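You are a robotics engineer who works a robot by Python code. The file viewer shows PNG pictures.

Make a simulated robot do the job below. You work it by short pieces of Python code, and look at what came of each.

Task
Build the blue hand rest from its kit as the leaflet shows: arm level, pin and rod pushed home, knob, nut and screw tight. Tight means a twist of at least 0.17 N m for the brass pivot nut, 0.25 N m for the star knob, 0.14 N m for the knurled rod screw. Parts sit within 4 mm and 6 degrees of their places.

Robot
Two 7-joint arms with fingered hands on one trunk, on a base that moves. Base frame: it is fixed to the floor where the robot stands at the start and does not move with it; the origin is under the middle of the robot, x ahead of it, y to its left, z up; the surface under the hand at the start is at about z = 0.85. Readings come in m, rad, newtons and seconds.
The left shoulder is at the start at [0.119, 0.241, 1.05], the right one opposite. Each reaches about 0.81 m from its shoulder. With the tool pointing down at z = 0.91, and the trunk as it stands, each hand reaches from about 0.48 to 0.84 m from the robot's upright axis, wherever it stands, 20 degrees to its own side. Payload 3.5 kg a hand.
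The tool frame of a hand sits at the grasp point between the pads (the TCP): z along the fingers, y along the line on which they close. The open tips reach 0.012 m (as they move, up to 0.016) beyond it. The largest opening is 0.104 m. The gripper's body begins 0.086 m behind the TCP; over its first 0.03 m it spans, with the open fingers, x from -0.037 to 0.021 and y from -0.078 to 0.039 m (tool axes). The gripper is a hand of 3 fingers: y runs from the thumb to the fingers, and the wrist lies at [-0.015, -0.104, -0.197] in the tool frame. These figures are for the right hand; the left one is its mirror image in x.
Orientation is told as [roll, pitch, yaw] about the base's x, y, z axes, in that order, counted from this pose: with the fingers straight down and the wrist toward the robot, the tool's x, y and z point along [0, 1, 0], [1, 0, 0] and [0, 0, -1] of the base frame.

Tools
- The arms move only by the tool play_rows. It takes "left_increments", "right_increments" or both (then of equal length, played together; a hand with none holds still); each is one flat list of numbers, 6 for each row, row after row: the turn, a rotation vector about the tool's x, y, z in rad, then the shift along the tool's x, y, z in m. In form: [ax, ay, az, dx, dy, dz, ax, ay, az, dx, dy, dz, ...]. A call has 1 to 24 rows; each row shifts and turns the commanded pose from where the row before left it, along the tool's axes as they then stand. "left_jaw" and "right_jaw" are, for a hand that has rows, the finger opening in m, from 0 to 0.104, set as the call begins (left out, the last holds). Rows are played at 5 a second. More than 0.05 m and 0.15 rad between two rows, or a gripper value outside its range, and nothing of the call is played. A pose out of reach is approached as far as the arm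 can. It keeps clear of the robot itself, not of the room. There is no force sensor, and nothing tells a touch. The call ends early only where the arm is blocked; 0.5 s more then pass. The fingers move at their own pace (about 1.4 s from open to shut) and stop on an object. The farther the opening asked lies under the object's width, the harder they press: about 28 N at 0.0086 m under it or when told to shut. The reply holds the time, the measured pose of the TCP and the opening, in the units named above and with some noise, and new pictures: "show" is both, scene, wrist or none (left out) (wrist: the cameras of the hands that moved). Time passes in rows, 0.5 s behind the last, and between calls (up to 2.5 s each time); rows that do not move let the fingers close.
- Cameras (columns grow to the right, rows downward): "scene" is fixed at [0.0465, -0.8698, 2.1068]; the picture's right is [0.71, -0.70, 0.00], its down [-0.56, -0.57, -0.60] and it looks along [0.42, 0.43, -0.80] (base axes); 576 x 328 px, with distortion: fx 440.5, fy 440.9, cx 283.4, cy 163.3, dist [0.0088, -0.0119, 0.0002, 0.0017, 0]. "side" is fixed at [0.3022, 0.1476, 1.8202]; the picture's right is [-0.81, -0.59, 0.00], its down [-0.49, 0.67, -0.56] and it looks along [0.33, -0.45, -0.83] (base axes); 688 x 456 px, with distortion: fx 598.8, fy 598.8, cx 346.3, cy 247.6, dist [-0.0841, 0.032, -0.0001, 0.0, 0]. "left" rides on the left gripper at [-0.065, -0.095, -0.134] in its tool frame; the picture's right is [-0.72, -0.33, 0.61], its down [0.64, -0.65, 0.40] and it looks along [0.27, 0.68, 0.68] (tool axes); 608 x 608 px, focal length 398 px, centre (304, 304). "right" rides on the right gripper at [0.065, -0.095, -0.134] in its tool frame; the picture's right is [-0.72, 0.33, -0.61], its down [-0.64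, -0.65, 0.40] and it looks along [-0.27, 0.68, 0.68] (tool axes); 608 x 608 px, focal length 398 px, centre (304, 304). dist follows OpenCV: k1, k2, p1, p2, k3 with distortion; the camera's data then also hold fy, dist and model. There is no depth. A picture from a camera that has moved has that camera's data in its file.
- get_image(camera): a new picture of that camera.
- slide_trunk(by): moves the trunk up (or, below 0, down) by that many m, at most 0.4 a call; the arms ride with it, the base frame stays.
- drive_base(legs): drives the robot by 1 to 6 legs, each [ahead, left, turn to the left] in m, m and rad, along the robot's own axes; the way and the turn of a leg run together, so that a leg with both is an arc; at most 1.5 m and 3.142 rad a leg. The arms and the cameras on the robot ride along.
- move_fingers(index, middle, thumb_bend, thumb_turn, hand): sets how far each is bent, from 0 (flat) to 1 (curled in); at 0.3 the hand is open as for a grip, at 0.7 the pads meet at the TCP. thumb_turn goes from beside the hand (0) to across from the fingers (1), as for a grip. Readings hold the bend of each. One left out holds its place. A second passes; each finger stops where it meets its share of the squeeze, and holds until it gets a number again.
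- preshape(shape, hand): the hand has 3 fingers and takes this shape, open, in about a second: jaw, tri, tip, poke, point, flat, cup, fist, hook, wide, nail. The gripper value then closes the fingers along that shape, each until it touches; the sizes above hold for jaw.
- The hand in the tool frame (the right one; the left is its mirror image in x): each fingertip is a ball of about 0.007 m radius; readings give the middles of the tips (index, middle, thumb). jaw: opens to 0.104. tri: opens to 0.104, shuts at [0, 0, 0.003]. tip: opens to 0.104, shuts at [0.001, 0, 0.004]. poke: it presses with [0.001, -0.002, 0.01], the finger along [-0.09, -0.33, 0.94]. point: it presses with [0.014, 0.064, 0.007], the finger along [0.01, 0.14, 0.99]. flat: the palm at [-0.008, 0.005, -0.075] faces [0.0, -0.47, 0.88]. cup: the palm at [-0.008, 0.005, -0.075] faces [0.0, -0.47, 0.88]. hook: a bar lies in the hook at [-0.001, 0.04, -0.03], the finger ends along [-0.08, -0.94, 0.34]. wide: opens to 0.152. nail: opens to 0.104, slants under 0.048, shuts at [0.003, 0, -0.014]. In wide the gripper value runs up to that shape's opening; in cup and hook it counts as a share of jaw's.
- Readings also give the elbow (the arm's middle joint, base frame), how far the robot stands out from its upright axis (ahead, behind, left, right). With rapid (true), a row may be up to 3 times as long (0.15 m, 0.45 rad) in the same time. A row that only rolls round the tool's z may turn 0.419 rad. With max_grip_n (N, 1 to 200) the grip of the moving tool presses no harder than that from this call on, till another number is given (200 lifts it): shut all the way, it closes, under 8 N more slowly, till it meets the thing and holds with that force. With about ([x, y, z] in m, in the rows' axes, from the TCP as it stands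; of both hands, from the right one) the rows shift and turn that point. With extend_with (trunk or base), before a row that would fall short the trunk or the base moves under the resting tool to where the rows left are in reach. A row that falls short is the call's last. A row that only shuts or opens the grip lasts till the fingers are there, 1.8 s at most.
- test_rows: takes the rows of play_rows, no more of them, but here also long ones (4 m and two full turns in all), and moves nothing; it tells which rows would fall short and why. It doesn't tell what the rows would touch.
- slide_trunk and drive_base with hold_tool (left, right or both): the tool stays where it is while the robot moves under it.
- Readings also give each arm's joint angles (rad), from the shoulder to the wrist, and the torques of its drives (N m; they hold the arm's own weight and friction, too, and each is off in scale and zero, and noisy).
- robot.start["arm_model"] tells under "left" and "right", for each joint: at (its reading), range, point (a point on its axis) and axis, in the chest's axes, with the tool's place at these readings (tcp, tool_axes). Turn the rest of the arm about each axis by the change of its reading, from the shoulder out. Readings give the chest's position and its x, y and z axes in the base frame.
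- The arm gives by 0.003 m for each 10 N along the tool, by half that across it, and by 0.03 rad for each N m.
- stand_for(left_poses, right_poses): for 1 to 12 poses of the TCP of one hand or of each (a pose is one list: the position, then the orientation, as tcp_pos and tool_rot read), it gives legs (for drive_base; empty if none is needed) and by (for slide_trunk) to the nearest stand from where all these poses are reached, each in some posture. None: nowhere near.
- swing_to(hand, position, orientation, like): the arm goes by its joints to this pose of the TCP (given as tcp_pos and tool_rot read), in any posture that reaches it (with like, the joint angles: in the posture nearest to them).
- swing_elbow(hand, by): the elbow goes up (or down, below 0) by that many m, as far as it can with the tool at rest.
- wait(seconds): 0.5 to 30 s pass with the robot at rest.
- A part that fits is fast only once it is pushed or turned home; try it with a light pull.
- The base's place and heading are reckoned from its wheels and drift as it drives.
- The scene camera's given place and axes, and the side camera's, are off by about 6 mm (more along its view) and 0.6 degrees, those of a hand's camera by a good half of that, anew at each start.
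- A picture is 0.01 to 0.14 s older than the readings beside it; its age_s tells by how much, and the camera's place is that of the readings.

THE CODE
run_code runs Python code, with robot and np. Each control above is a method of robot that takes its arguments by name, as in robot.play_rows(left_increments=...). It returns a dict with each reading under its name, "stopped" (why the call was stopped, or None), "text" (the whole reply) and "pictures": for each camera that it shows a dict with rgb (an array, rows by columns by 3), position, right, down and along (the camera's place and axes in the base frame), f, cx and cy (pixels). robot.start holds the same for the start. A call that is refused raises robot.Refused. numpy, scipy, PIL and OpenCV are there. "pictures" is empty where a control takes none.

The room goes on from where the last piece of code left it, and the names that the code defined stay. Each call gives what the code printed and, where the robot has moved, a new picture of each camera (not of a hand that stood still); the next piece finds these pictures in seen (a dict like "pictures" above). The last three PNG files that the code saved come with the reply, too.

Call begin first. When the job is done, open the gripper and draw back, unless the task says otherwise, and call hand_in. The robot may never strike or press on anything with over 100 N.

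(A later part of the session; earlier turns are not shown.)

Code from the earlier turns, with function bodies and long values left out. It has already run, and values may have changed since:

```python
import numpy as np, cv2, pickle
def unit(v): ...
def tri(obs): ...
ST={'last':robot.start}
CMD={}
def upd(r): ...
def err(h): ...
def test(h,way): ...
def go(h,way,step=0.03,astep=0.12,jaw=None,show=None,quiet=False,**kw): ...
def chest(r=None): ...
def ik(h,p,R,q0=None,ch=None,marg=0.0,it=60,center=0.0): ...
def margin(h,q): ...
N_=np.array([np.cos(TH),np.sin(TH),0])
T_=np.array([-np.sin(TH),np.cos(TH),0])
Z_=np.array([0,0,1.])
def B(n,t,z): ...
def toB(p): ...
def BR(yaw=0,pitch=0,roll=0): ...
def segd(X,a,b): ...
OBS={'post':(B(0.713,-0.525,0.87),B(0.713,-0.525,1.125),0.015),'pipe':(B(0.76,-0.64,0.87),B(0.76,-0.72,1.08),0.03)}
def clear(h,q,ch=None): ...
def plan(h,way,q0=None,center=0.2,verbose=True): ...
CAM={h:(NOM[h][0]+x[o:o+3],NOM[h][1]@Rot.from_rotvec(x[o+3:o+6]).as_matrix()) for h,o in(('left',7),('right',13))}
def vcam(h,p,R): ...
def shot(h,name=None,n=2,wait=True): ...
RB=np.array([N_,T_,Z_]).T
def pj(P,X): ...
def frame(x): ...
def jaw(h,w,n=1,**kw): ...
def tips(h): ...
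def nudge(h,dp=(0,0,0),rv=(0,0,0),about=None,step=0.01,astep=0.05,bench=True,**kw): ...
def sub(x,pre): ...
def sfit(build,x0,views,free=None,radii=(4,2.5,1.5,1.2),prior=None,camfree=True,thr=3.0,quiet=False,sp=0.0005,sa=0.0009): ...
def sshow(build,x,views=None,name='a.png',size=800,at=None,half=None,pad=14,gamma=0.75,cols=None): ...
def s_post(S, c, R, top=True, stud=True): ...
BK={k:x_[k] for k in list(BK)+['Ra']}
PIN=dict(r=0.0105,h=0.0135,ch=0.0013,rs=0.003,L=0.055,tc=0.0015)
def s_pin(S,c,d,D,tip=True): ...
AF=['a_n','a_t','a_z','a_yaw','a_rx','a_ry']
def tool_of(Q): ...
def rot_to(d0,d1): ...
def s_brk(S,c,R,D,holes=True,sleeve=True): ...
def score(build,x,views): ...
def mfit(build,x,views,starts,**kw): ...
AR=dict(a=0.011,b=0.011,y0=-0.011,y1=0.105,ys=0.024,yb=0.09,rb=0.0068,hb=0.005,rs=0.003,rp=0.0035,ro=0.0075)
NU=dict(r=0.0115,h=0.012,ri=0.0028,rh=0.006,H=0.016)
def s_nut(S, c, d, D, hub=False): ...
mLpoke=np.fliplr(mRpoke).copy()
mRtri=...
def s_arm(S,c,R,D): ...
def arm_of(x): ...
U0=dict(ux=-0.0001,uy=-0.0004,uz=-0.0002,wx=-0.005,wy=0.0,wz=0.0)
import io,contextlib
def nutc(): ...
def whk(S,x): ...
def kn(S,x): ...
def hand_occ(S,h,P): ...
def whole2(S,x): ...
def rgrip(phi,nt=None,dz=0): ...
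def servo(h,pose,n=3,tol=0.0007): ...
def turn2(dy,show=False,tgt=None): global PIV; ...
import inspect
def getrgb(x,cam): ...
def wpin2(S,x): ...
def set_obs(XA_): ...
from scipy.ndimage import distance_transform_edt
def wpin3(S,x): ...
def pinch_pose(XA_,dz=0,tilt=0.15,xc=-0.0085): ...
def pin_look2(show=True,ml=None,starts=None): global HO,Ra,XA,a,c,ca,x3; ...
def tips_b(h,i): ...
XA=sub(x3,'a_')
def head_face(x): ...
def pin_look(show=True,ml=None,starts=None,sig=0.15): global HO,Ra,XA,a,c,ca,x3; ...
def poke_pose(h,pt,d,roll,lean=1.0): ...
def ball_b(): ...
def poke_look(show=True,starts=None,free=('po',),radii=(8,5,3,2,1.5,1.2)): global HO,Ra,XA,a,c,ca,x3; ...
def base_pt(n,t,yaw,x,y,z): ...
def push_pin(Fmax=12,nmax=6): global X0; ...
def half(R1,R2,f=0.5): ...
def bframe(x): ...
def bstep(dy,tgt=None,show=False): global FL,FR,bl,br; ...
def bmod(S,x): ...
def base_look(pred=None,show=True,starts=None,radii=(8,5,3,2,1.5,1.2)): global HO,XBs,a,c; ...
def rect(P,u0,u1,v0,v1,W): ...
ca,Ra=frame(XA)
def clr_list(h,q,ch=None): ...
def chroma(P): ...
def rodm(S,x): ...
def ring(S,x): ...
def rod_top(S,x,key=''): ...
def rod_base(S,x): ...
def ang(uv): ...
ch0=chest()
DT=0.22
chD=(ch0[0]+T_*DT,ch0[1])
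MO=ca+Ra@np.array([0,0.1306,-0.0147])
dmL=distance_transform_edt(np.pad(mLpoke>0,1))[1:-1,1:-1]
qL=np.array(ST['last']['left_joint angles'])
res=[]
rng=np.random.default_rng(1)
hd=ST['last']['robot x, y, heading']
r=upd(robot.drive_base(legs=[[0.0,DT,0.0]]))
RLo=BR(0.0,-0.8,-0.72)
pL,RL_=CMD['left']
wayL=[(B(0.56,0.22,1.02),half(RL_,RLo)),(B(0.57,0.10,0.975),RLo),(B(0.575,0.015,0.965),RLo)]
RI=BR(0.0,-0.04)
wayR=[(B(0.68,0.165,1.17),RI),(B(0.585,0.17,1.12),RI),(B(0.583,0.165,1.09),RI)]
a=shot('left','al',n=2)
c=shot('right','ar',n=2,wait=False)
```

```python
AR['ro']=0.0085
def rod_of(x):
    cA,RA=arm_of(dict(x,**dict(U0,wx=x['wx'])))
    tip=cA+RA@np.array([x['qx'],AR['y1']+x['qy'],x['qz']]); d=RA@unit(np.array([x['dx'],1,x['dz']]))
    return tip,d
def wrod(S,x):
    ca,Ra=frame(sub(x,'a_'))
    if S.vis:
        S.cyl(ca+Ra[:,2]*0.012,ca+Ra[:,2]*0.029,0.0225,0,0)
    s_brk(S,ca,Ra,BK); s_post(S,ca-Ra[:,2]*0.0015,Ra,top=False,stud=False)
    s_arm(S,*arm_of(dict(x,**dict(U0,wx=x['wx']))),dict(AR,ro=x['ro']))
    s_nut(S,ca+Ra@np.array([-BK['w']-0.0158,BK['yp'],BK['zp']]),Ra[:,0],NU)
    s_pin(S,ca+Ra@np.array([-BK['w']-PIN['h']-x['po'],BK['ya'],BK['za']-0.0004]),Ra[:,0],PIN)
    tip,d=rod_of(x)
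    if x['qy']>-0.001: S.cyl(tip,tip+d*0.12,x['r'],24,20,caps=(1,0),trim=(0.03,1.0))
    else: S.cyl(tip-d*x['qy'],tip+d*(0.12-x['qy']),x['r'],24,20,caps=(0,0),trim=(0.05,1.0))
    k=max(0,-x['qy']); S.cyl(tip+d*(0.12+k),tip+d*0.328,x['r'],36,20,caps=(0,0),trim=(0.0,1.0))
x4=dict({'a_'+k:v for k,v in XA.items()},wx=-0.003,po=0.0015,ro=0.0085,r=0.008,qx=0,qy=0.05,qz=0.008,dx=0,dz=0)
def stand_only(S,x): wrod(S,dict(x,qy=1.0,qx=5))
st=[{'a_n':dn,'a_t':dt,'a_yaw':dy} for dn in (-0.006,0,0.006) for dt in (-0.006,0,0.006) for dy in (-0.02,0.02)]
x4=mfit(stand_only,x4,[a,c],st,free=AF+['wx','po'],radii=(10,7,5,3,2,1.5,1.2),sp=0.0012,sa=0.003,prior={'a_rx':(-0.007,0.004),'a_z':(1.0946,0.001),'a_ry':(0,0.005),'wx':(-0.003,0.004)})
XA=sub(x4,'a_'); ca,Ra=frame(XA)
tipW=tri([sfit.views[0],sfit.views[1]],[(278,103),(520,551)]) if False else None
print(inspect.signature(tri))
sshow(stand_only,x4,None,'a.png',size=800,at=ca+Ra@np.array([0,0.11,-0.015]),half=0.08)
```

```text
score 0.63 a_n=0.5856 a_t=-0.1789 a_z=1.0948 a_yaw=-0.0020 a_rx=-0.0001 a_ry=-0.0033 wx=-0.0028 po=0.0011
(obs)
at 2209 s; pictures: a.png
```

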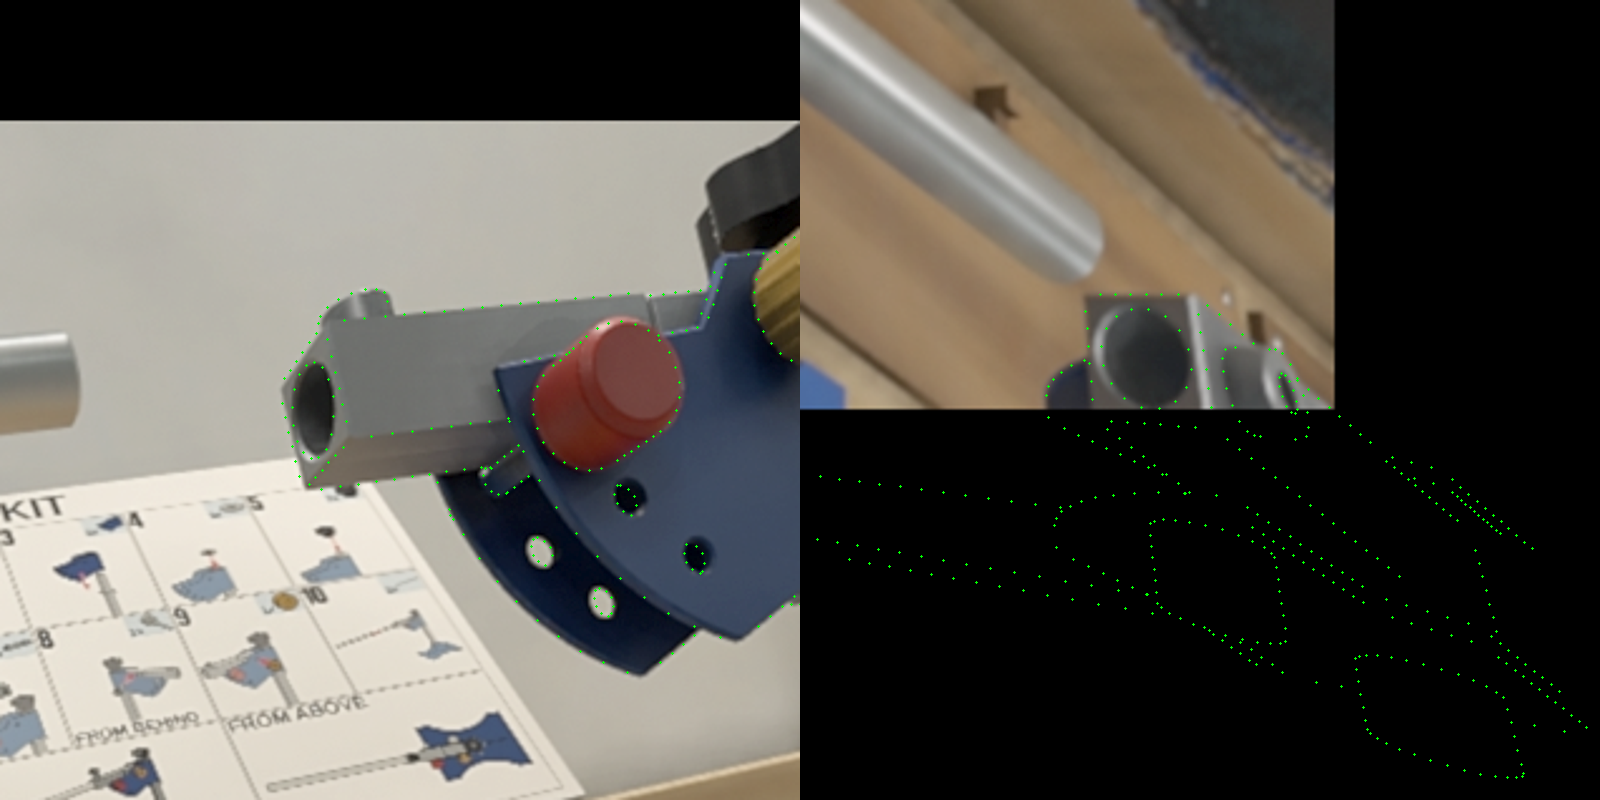

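```python
cA,RA=arm_of(dict(x4,**dict(U0,wx=x4['wx'])))
vl,vr=sfit.views
def tri2(obs):
    A=np.zeros((3,3)); b=np.zeros(3)
    for P,uv in obs:
        d=unit(P['along']+P['right']*(uv[0]-P['cx'])/P['f']+P['down']*(uv[1]-P['cy'])/P['f']); M=np.eye(3)-np.outer(d,d); A+=M; b+=M@P['position']
    return np.linalg.solve(A,b)
tipW=tri2([(vl,(279,103.5)),(vr,(519,552))]); q_=RA.T@(tipW-cA)-[0,AR['y1'],0]
p,R=tool_of(vr); g=RA.T@(p+R@np.array([0,0,0.002])-tipW); print(q_,g)
x4.update(qx=q_[0],qy=q_[1],qz=q_[2],dx=g[0]/g[1],dz=g[2]/g[1])
RF=['qx','qy','qz','dx','dz']
x4=mfit(wrod,x4,[a,c],[{},{'qx':0.001},{'qx':-0.001},{'qz':0.001},{'qz':-0.001}],free=AF+RF+['wx','r','ro'],radii=(5,3,2,1.5,1.2),sp=0.0012,sa=0.003,prior={'a_rx':(-0.005,0.004),'a_z':(1.0946,0.001),'a_ry':(0,0.005),'wx':(-0.003,0.004)})
ims=[]
sshow(wrod,x4,None,'a.png',size=900,at=cA+RA@np.array([0,AR['y1']+0.05,0]),half=0.09)
sshow(wrod,x4,[sfit.views[1]],'b.png',size=1000,at=p+R@np.array([-0.01,0,0]),half=0.135)
```

```text
[0.0007 0.0468 0.0112] [-0.0036  0.1668 -0.0008]
score 0.67 a_n=0.5854 a_t=-0.1782 a_z=1.0950 a_yaw=-0.0036 a_rx=0.0005 a_ry=-0.0032 qx=0.0007 qy=0.0475 qz=0.0110 dx=-0.0225 dz=-0.0130 wx=-0.0025 r=0.0079 ro=0.0082
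at 2209 s; pictures: a.png, b.png
```

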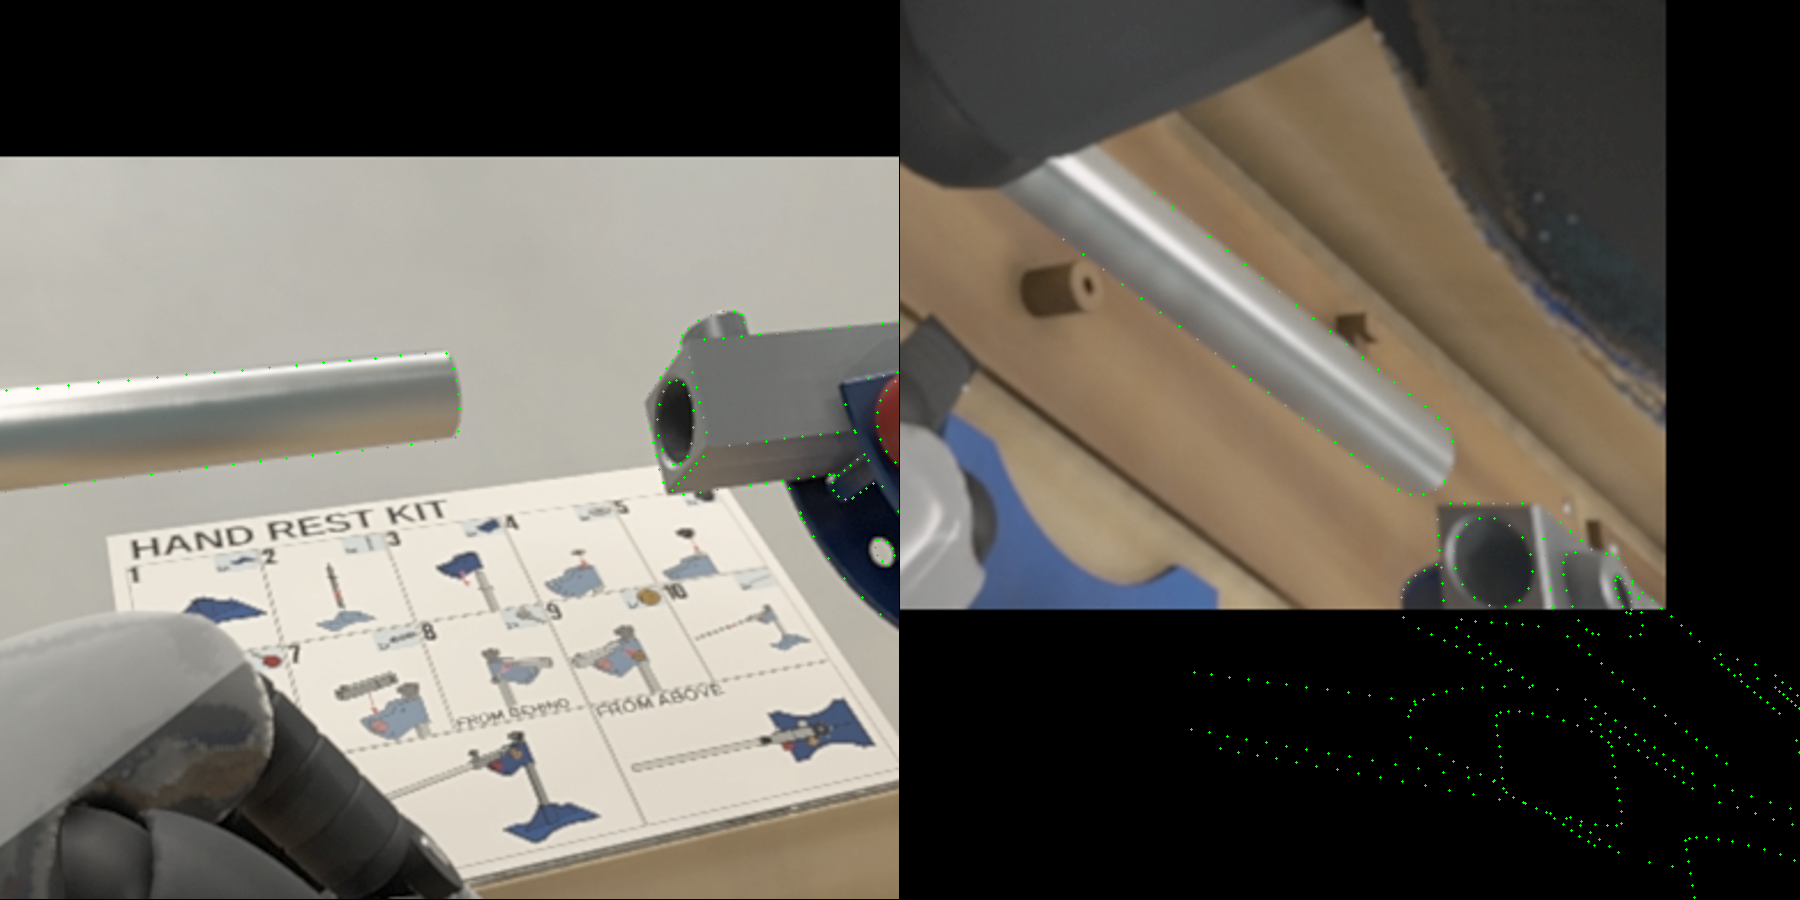

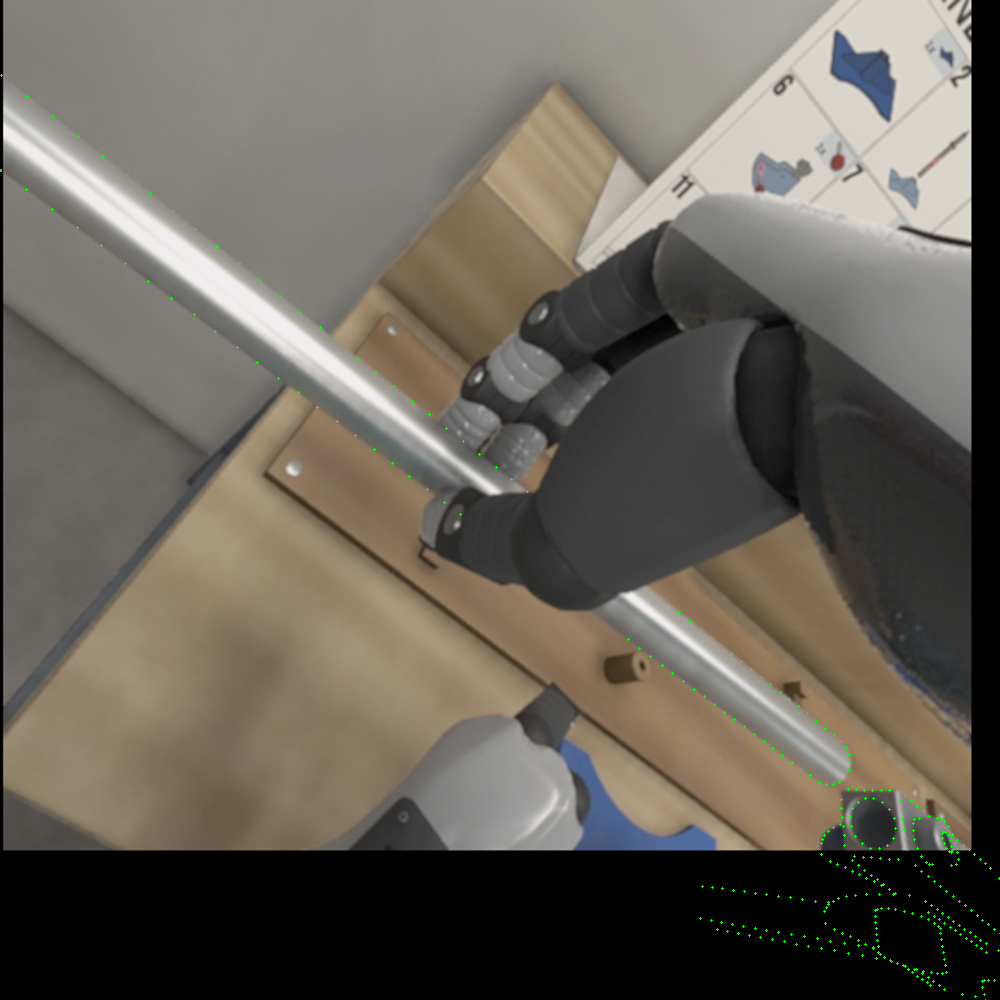

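```python
x4['r']=0.0079; x4['ro']=0.0082
def rod_look(pred=None,show=False,starts=None,free=None,n=1):
    global a,c,x4,XA,ca,Ra,cA,RA
    a=shot('left','al',n=n); c=shot('right','ar',n=n,wait=False); a['mask']=mLpoke; c['mask']=mRtri
    x=dict(x4); x.update(pred or {})
    with contextlib.redirect_stdout(io.StringIO()):
        x4=mfit(wrod,x,[a,c],starts or [{},{'qx':0.0015},{'qx':-0.0015},{'qz':0.0015},{'qz':-0.0015}],free=free or AF+RF+['wx','po'],radii=(6,4,2.5,1.5,1.2),sp=0.0015,sa=0.003,prior={'a_rx':(-0.002,0.006),'a_z':(1.0948,0.001),'a_ry':(-0.002,0.005),'wx':(-0.003,0.006)})
    XA=sub(x4,'a_'); ca,Ra=frame(XA); cA,RA=arm_of(dict(x4,**dict(U0,wx=x4['wx'])))
    p,R=tool_of(sfit.views[1]); tip,d=rod_of(x4); tt=R.T@(tip-p); dd=R.T@d; mid=tt-dd*tt[0]/dd[0]
    print('t %.0f sc %.2f'%(ST['last']['clock'],score(wrod,x4,sfit.views)),'brk',[round(float(XA[k]),4) for k in ('n','t','z','yaw','rx','ry')],'wx %.3f po %.1f'%(x4['wx'],x4['po']*1000),'| tip',np.round([x4[k]*1000 for k in ('qx','qy','qz')],1),'dir %.3f %.3f'%(x4['dx'],x4['dz']),'| in hand tip',(tt*1000).round(1),'mid',(mid[1:]*1000).round(1),'w',ST['last']['right_width'])
    if show: sshow(wrod,x4,None,'a.png',size=800,at=cA+RA@np.array([0,AR['y1']+0.01,0]),half=0.05)
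def rod_aim(qy,g=1.0,gr=1.0,step=0.004,dx=0,dz=0,qx=0,qz=0):
    tip,d=rod_of(x4); X=cA+RA@np.array([qx,AR['y1']+qy,qz]); D=RA@unit(np.array([dx,1,dz]))
    lat=(X-tip)-((X-tip)@RA[:,1])*RA[:,1]
    nudge('right',(X-tip)-(1-g)*lat,rot_to(d,D)*gr,about=tip,bench=False,step=step,astep=0.01,quiet=True)
    return dict(qx=x4['qx']+(qx-x4['qx'])*g,qy=qy,qz=x4['qz']+(qz-x4['qz'])*g,dx=x4['dx']+(dx-x4['dx'])*gr,dz=x4['dz']+(dz-x4['dz'])*gr)
rod_look(rod_aim(0.015))
rod_look(rod_aim(0.006,g=0.9,gr=0.9,step=0.002))
rod_look(rod_aim(0.003,g=0.9,gr=0.7,step=0.001),show=True)
```

```text
t 2212 sc 0.66 brk [0.5854, -0.178, 1.0945, -0.0002, -0.0004, -0.0053] wx -0.003 po 1.1 | tip [ 1.9 14.5 -6.2] dir -0.003 0.038 | in hand tip [-165.3    4.3    7.3] mid [0.4 2.8] w 0.0137
t 2213 sc 0.68 brk [0.5854, -0.1772, 1.0949, 0.0003, -0.0002, -0.0046] wx -0.004 po 1.1 | tip [-0.1  6.7 -1.2] dir 0.006 0.010 | in hand tip [-164.4    4.2    6.7] mid [0.4 2.7] w 0.0137
t 2215 sc 0.71 brk [0.5849, -0.1769, 1.0949, 0.0002, -0.0018, -0.0048] wx -0.003 po 1.2 | tip [0.7 2.3 0.5] dir -0.004 0.000 | in hand tip [-164.6    4.4    7. ] mid [0.4 2.8] w 0.0137
at 2215 s; pictures: scene, right, side, a.png
```

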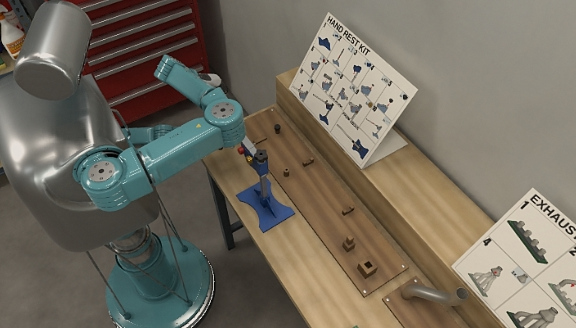

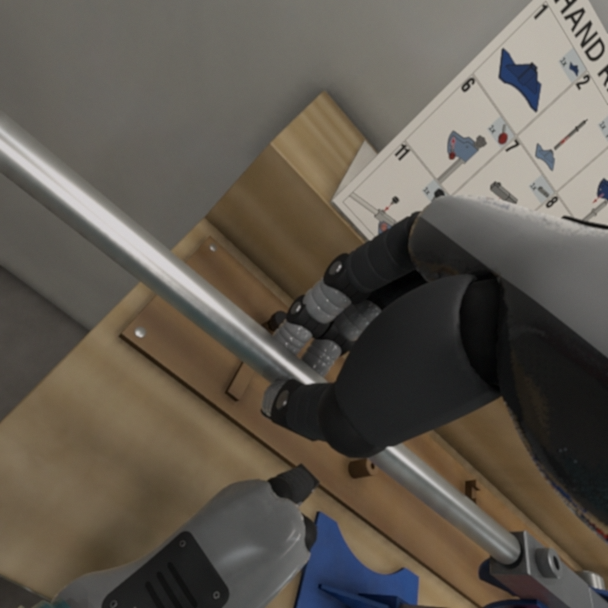

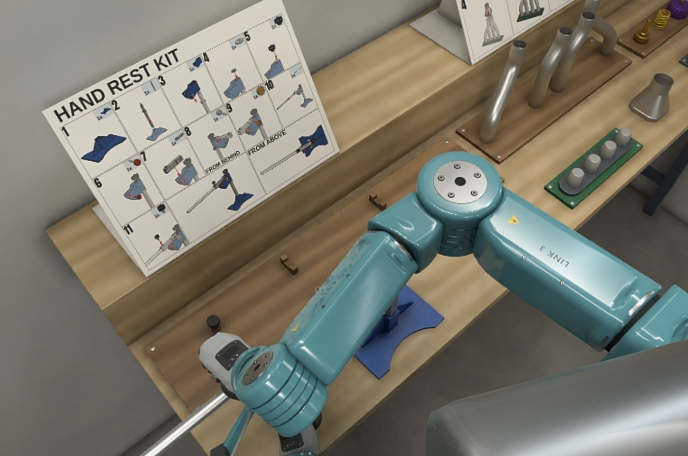

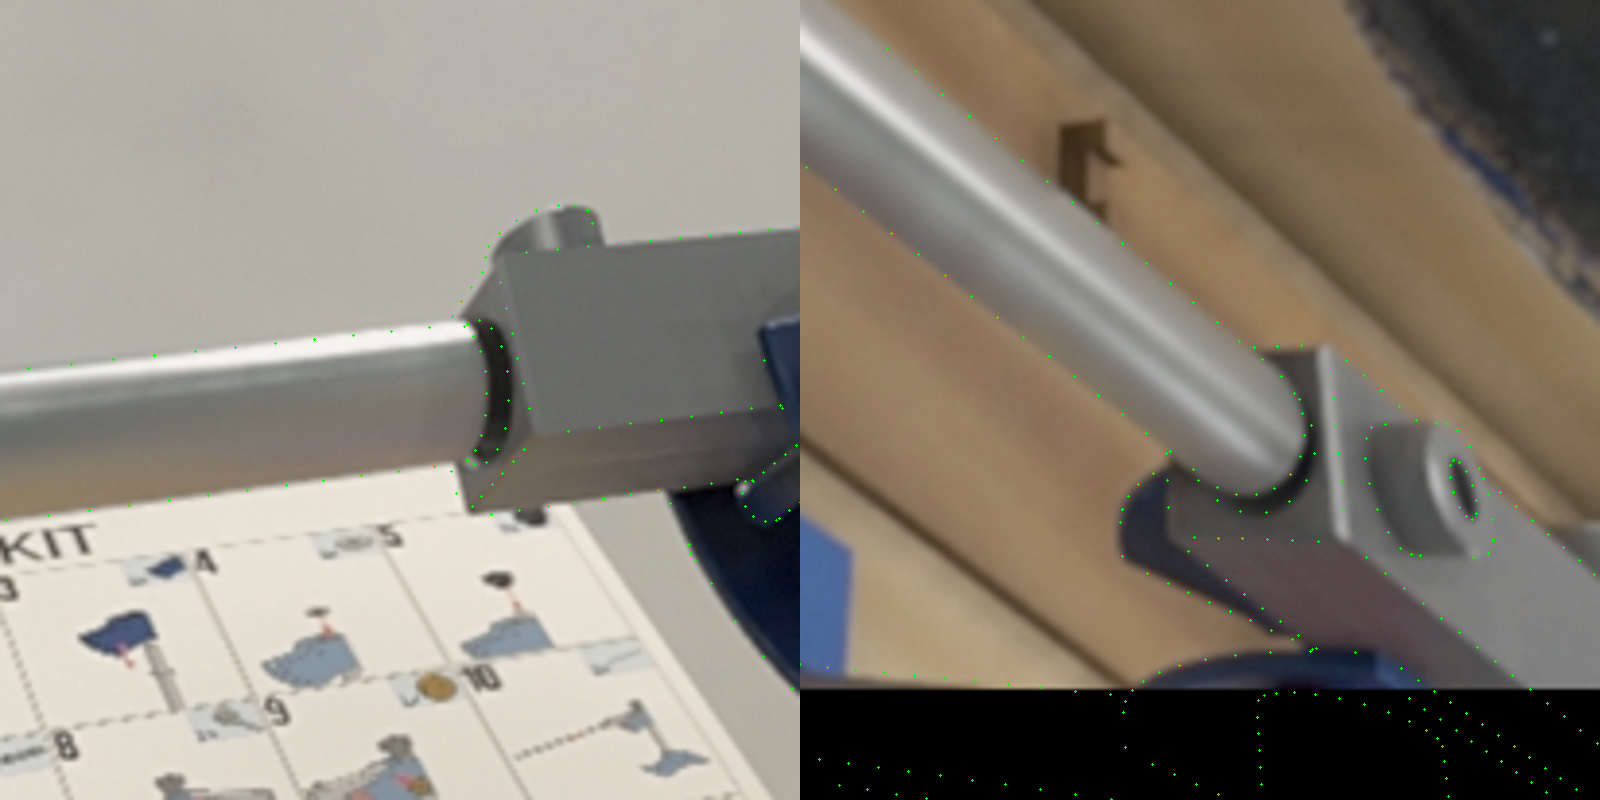

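```python
XR0=dict(XA); LH=0.1646
def rod_in(pred,show=False):
    rod_look(pred,show=False,free=AF+['qx','qz','dx','dz','wx','po'])
    p,R=tool_of(sfit.views[1]); x4['qy']=(p-cA)@RA[:,1]-AR['y1']-LH
    c0_,R0_=frame(XR0); mv=R0_.T@((ca+Ra@[0,0.13,-0.0147])-(c0_+R0_@[0,0.13,-0.0147]))
    print('      depth %.1f'%(-x4['qy']*1000),'mouth moved',(mv*1000).round(1),'err',(RB.T@err('right')[0]*1000).round(1))
    if show: sshow(wrod,x4,None,'a.png',size=800,at=cA+RA@np.array([0,AR['y1']+0.01,0]),half=0.05)
    return mv
mv=rod_in(rod_aim(-0.003,g=0.9,gr=0.5,step=0.001),show=True)
```

```text
t 2217 sc 0.70 brk [0.585, -0.1764, 1.0948, -0.0015, -0.0012, -0.0039] wx -0.004 po 1.4 | tip [ 0.5 -3.   0.2] dir -0.004 0.003 | in hand tip [-164.4    4.1    7.2] mid [0.3 2.6] w 0.0137
      depth 3.0 mouth moved [ 0.3  0.6 -0.1] err [-0.3  1.4  0.3]
at 2217 s; pictures: scene, right, side, a.png
```

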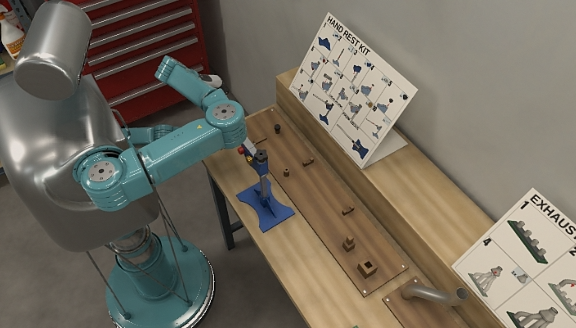

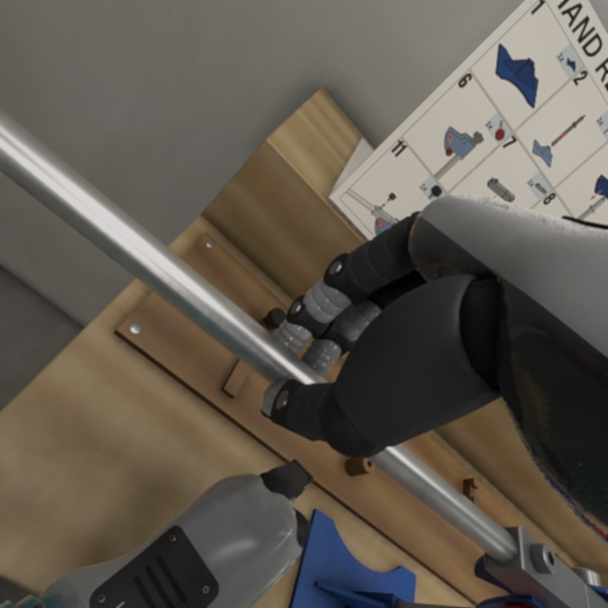

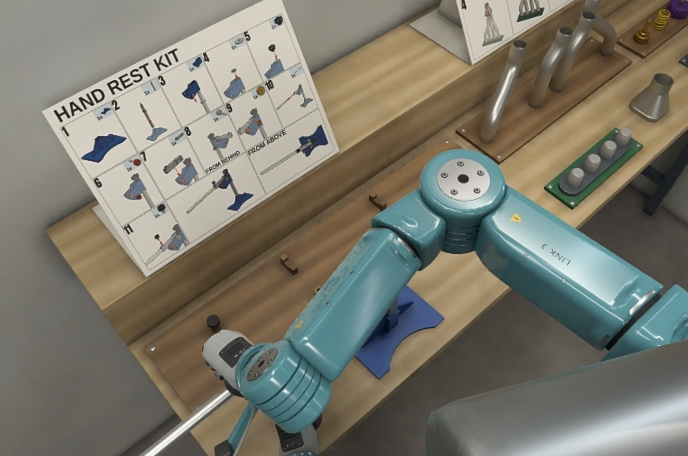

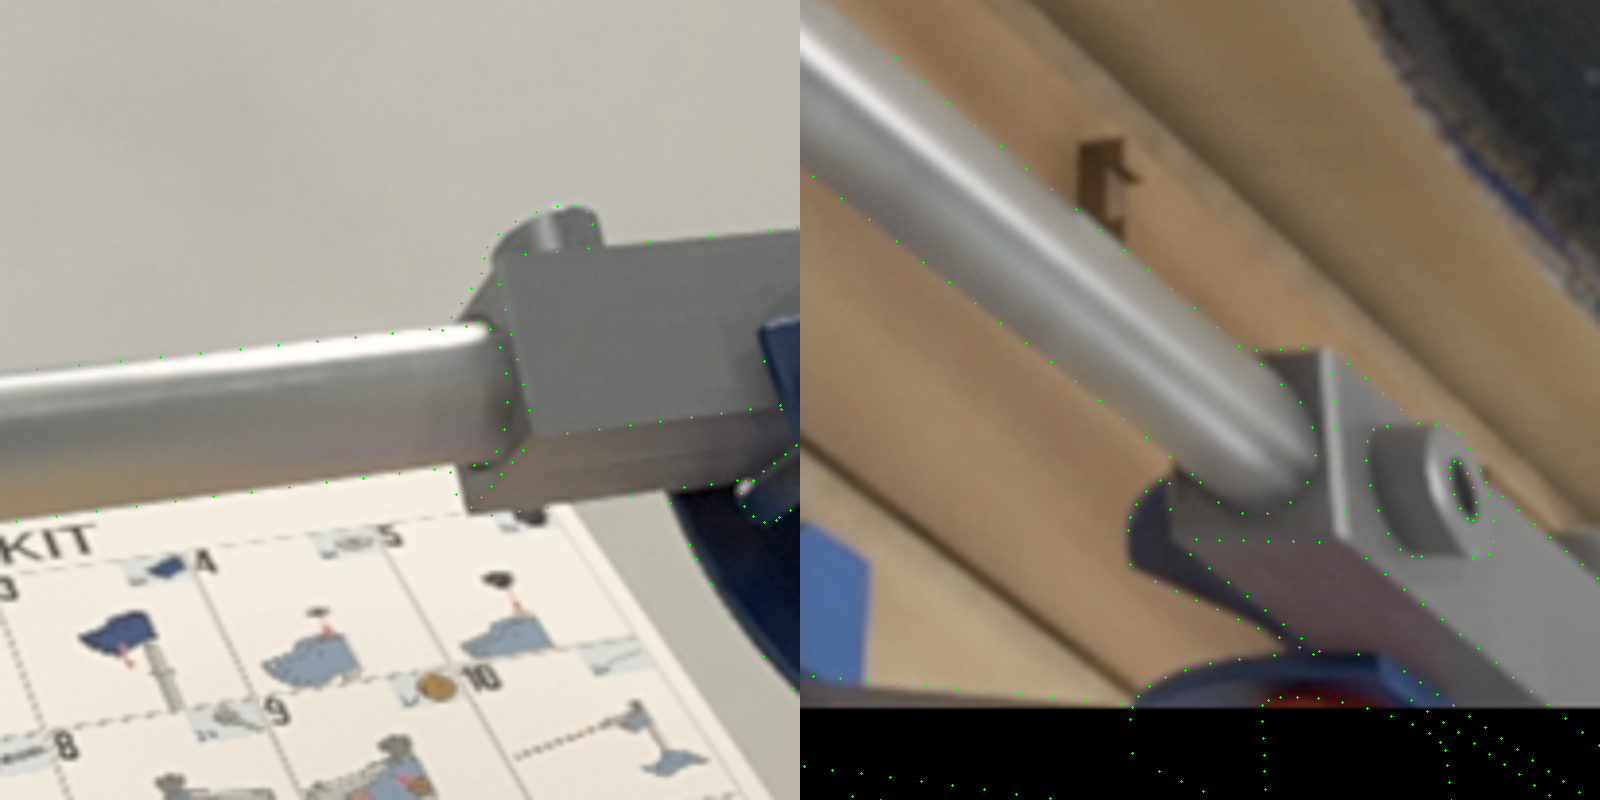

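```python
for k in range(13):
    p,R=tool_of(sfit.views[1]); tip,d=rod_of(x4); g=RA.T@(tip+d*LH-cA)
    s=min(0.006,0.0745+x4['qy'])
    if s<0.001: break
    lat=np.array([-np.clip(g[0]*0.5,-0.001,0.001),0,-np.clip(g[2]*0.5,-0.001,0.001)])
    nudge('right',RA@(lat+[0,-s,0]),bench=False,step=0.0015,quiet=True)
    mv=rod_in(dict(qy=x4['qy']-s,qx=0,qz=0))
    if mv[1]<-0.003 or np.abs(mv[[0,2]]).max()>0.005 or ST['last']['right_width']<0.0105 or score(wrod,x4,sfit.views)<0.45 or x4['po']>0.004: print('stop'); break
sshow(wrod,x4,None,'a.png',size=800,at=cA+RA@np.array([0,AR['y1']+0.0,0]),half=0.07)
```

```text
t 2219 sc 0.70 brk [0.5846, -0.1768, 1.095, -0.0047, -0.0005, -0.0033] wx -0.005 po 1.5 | tip [ 0.4 -9.  -0.1] dir -0.009 0.000 | in hand tip [-163.3    4.     6.4] mid [0.2 2.3] w 0.0137
      depth 10.2 mouth moved [0.3 0.1 0.2] err [-0.3 -0.3 -0.3]
t 2221 sc 0.67 brk [0.5849, -0.1766, 1.0951, -0.0032, -0.0028, -0.004] wx -0.005 po 1.5 | tip [  0.2 -16.2  -0.2] dir -0.001 -0.001 | in hand tip [-164.     3.     5.7] mid [0.1 2.3] w 0.0138
      depth 16.7 mouth moved [0.4 0.4 0. ] err [ 0.6 -1.2  0.2]
t 2223 sc 0.69 brk [0.5852, -0.1765, 1.0951, -0.0039, -0.0027, -0.0041] wx -0.004 po 1.5 | tip [  0.4 -22.7  -0.1] dir -0.003 -0.001 | in hand tip [-165.2    2.9    5.7] mid [0.  2.2] w 0.0138
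      depth 21.9 mouth moved [0.8 0.4 0.1] err [1.4 0.2 0.5]
t 2224 sc 0.67 brk [0.5853, -0.1766, 1.0949, -0.0107, -0.0003, -0.0046] wx -0.008 po 2.1 | tip [  0.6 -27.9   0.2] dir -0.023 -0.002 | in hand tip [-163.5    4.5    5.6] mid [-0.2  2. ] w 0.0137
      depth 28.9 mouth moved [1.8 0.4 0.2] err [ 0.1  0.7 -0.8]
t 2226 sc 0.67 brk [0.5852, -0.1769, 1.0951, -0.0099, -0.0017, -0.0037] wx -0.006 po 2.1 | tip [  0.7 -34.9   0. ] dir -0.017 0.002 | in hand tip [-165.     3.6    6.3] mid [-0.2  2.1] w 0.0137
      depth 34.4 mouth moved [1.6 0.  0.1] err [-0.6  0.7  0. ]
t 2228 sc 0.64 brk [0.5851, -0.1768, 1.0951, -0.0078, -0.0026, -0.0031] wx -0.004 po 1.8 | tip [  0.2 -40.4   0.2] dir -0.007 -0.002 | in hand tip [-165.     2.6    5.7] mid [-0.2  2.1] w 0.0139
      depth 39.8 mouth moved [1.2 0.1 0.1] err [-1.5  0.5 -0.5]
t 2230 sc 0.69 brk [0.5852, -0.1767, 1.0951, -0.0065, -0.0026, -0.0036] wx -0.004 po 1.8 | tip [  0.1 -45.8   0.2] dir 0.006 -0.002 | in hand tip [-164.2    0.5    5.4] mid [-0.3  2. ] w 0.0139
      depth 46.1 mouth moved [1.1 0.2 0. ] err [0.4 0.2 0.3]
t 2232 sc 0.65 brk [0.5853, -0.177, 1.0951, -0.0074, -0.0023, -0.0036] wx -0.003 po 1.9 | tip [  0.6 -52.1   0. ] dir -0.005 -0.002 | in hand tip [-164.6    1.9    5.6] mid [-0.2  1.9] w 0.014
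      depth 52.1 mouth moved [ 1.3 -0.1  0.1] err [ 0.6  0.1 -0.1]
t 2234 sc 0.66 brk [0.5856, -0.1772, 1.095, -0.0071, -0.0018, -0.003] wx -0.004 po 1.8 | tip [  0.5 -58.1   0.1] dir -0.007 -0.000 | in hand tip [-164.7    2.5    6.2] mid [-0.2  2. ] w 0.014
      depth 57.8 mouth moved [ 1.6 -0.3  0.1] err [-0.1 -0.   0.6]
t 2236 sc 0.65 brk [0.5859, -0.1768, 1.0951, -0.0072, -0.0026, -0.0026] wx -0.003 po 1.7 | tip [  0.7 -63.8  -0. ] dir -0.005 0.002 | in hand tip [-164.4    2.3    6.7] mid [-0.2  2. ] w 0.014
      depth 63.9 mouth moved [1.9 0.1 0. ] err [0.8 0.5 0.5]
t 2238 sc 0.64 brk [0.5853, -0.1769, 1.0951, -0.0081, -0.0024, -0.0032] wx -0.004 po 2.0 | tip [  0.6 -69.9   0.1] dir -0.010 -0.002 | in hand tip [-164.5    2.8    6. ] mid [-0.2  2. ] w 0.014
      depth 69.9 mouth moved [ 1.5 -0.   0. ] err [-1.6  0.3  0.2]
t 2239 sc 0.66 brk [0.5851, -0.1783, 1.0951, -0.0093, 0.0011, -0.0044] wx -0.006 po 2.0 | tip [  0.6 -74.5   0.2] dir -0.006 -0.006 | in hand tip [-166.     1.8    5.1] mid [-0.3  1.8] w 0.014
      depth 73.1 mouth moved [ 1.4 -1.4  0.6] err [-1.5  0.7 -0.7]
t 2240 sc 0.65 brk [0.5851, -0.179, 1.0951, -0.0095, 0.0028, -0.0032] wx -0.006 po 1.9 | tip [  0.7 -74.5   0.1] dir -0.004 -0.004 | in hand tip [-165.6    1.3    5.7] mid [-0.3  1.8] w 0.014
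      depth 73.4 mouth moved [ 1.4 -2.   0.7] err [-0.5  0.1 -0.5]
at 2241 s; pictures: scene, right, side, a.png
```

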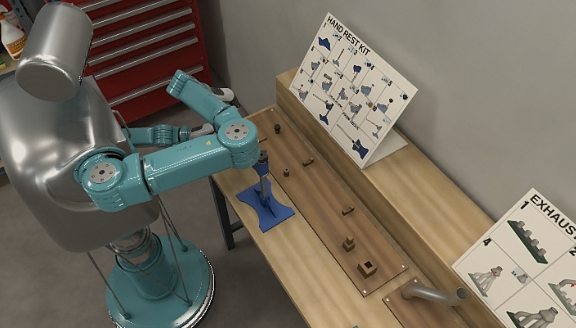

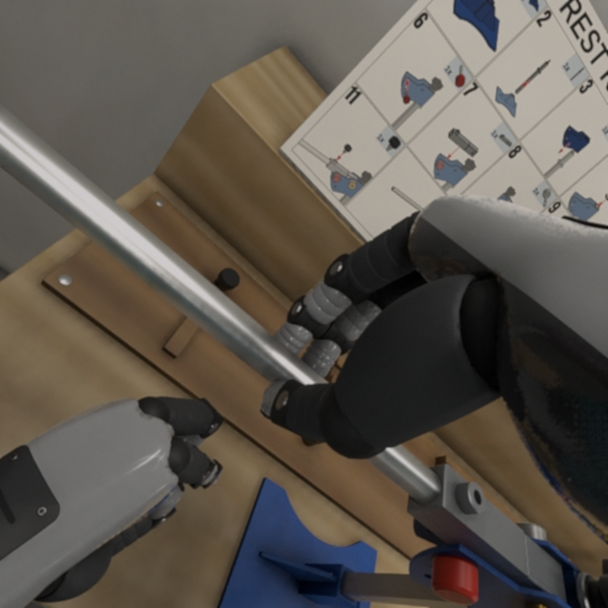

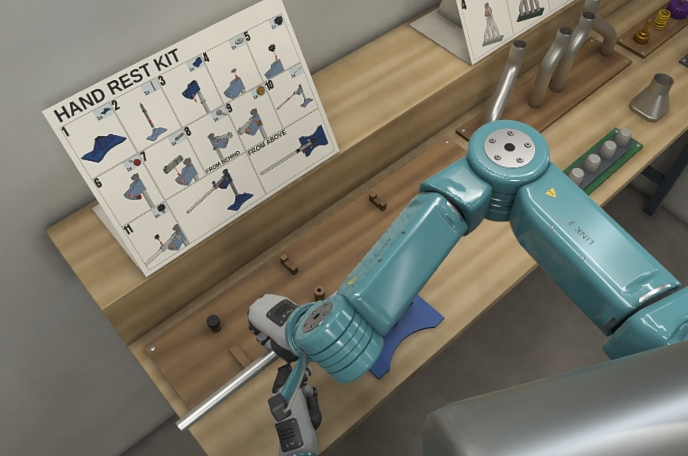

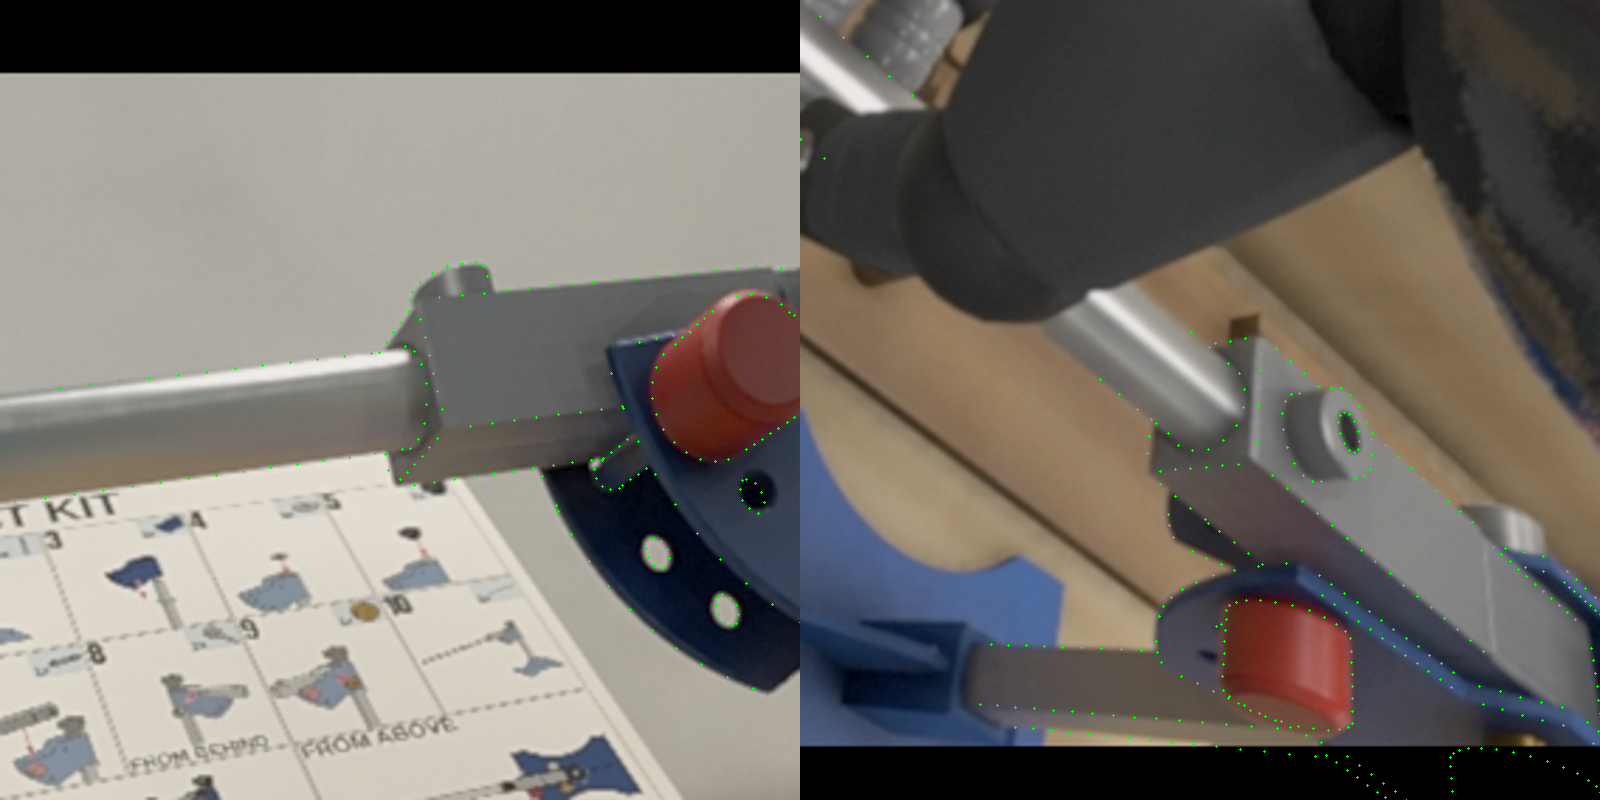

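```python
nudge('right',RA[:,1]*0.001,bench=False,step=0.001,quiet=True)
r=jaw('right',0.036,n=5); tips('right')
rod_look(dict(qx=0,qz=0),free=AF+['qx','qz','dx','dz','wx','po'])
if abs(x4['dz'])<0.04 and abs(x4['wx'])<0.03:
    nudge('right',(0,0,0.05),step=0.008,quiet=True)
    rod_look(dict(qx=0,qz=0),free=AF+['qx','qz','dx','dz','wx','po'],show=True)
```

```text
tri w 0.0358 [[0.0092, 0.0245, 0.004], [-0.0089, 0.0259, 0.0044], [-0.0006, -0.0259, 0.0028]] [0.56, 0.57, 0.55, 1.0]
t 2244 sc 0.65 brk [0.5852, -0.1768, 1.0951, -0.0086, -0.0063, -0.0056] wx -0.010 po 2.0 | tip [  0.4 -73.4   0.6] dir -0.004 -0.013 | in hand tip [-162.     1.5    5.2] mid [-0.3  5. ] w 0.0358
t 2246 sc 0.67 brk [0.5854, -0.1765, 1.0953, -0.0102, -0.0051, -0.0057] wx -0.010 po 2.0 | tip [  0.5 -73.4   0.6] dir -0.006 -0.014 | in hand tip [-161.    -0.5   55.1] mid [-2.2 54.7] w 0.0361
at 2246 s; pictures: scene, right, side, a.png
```

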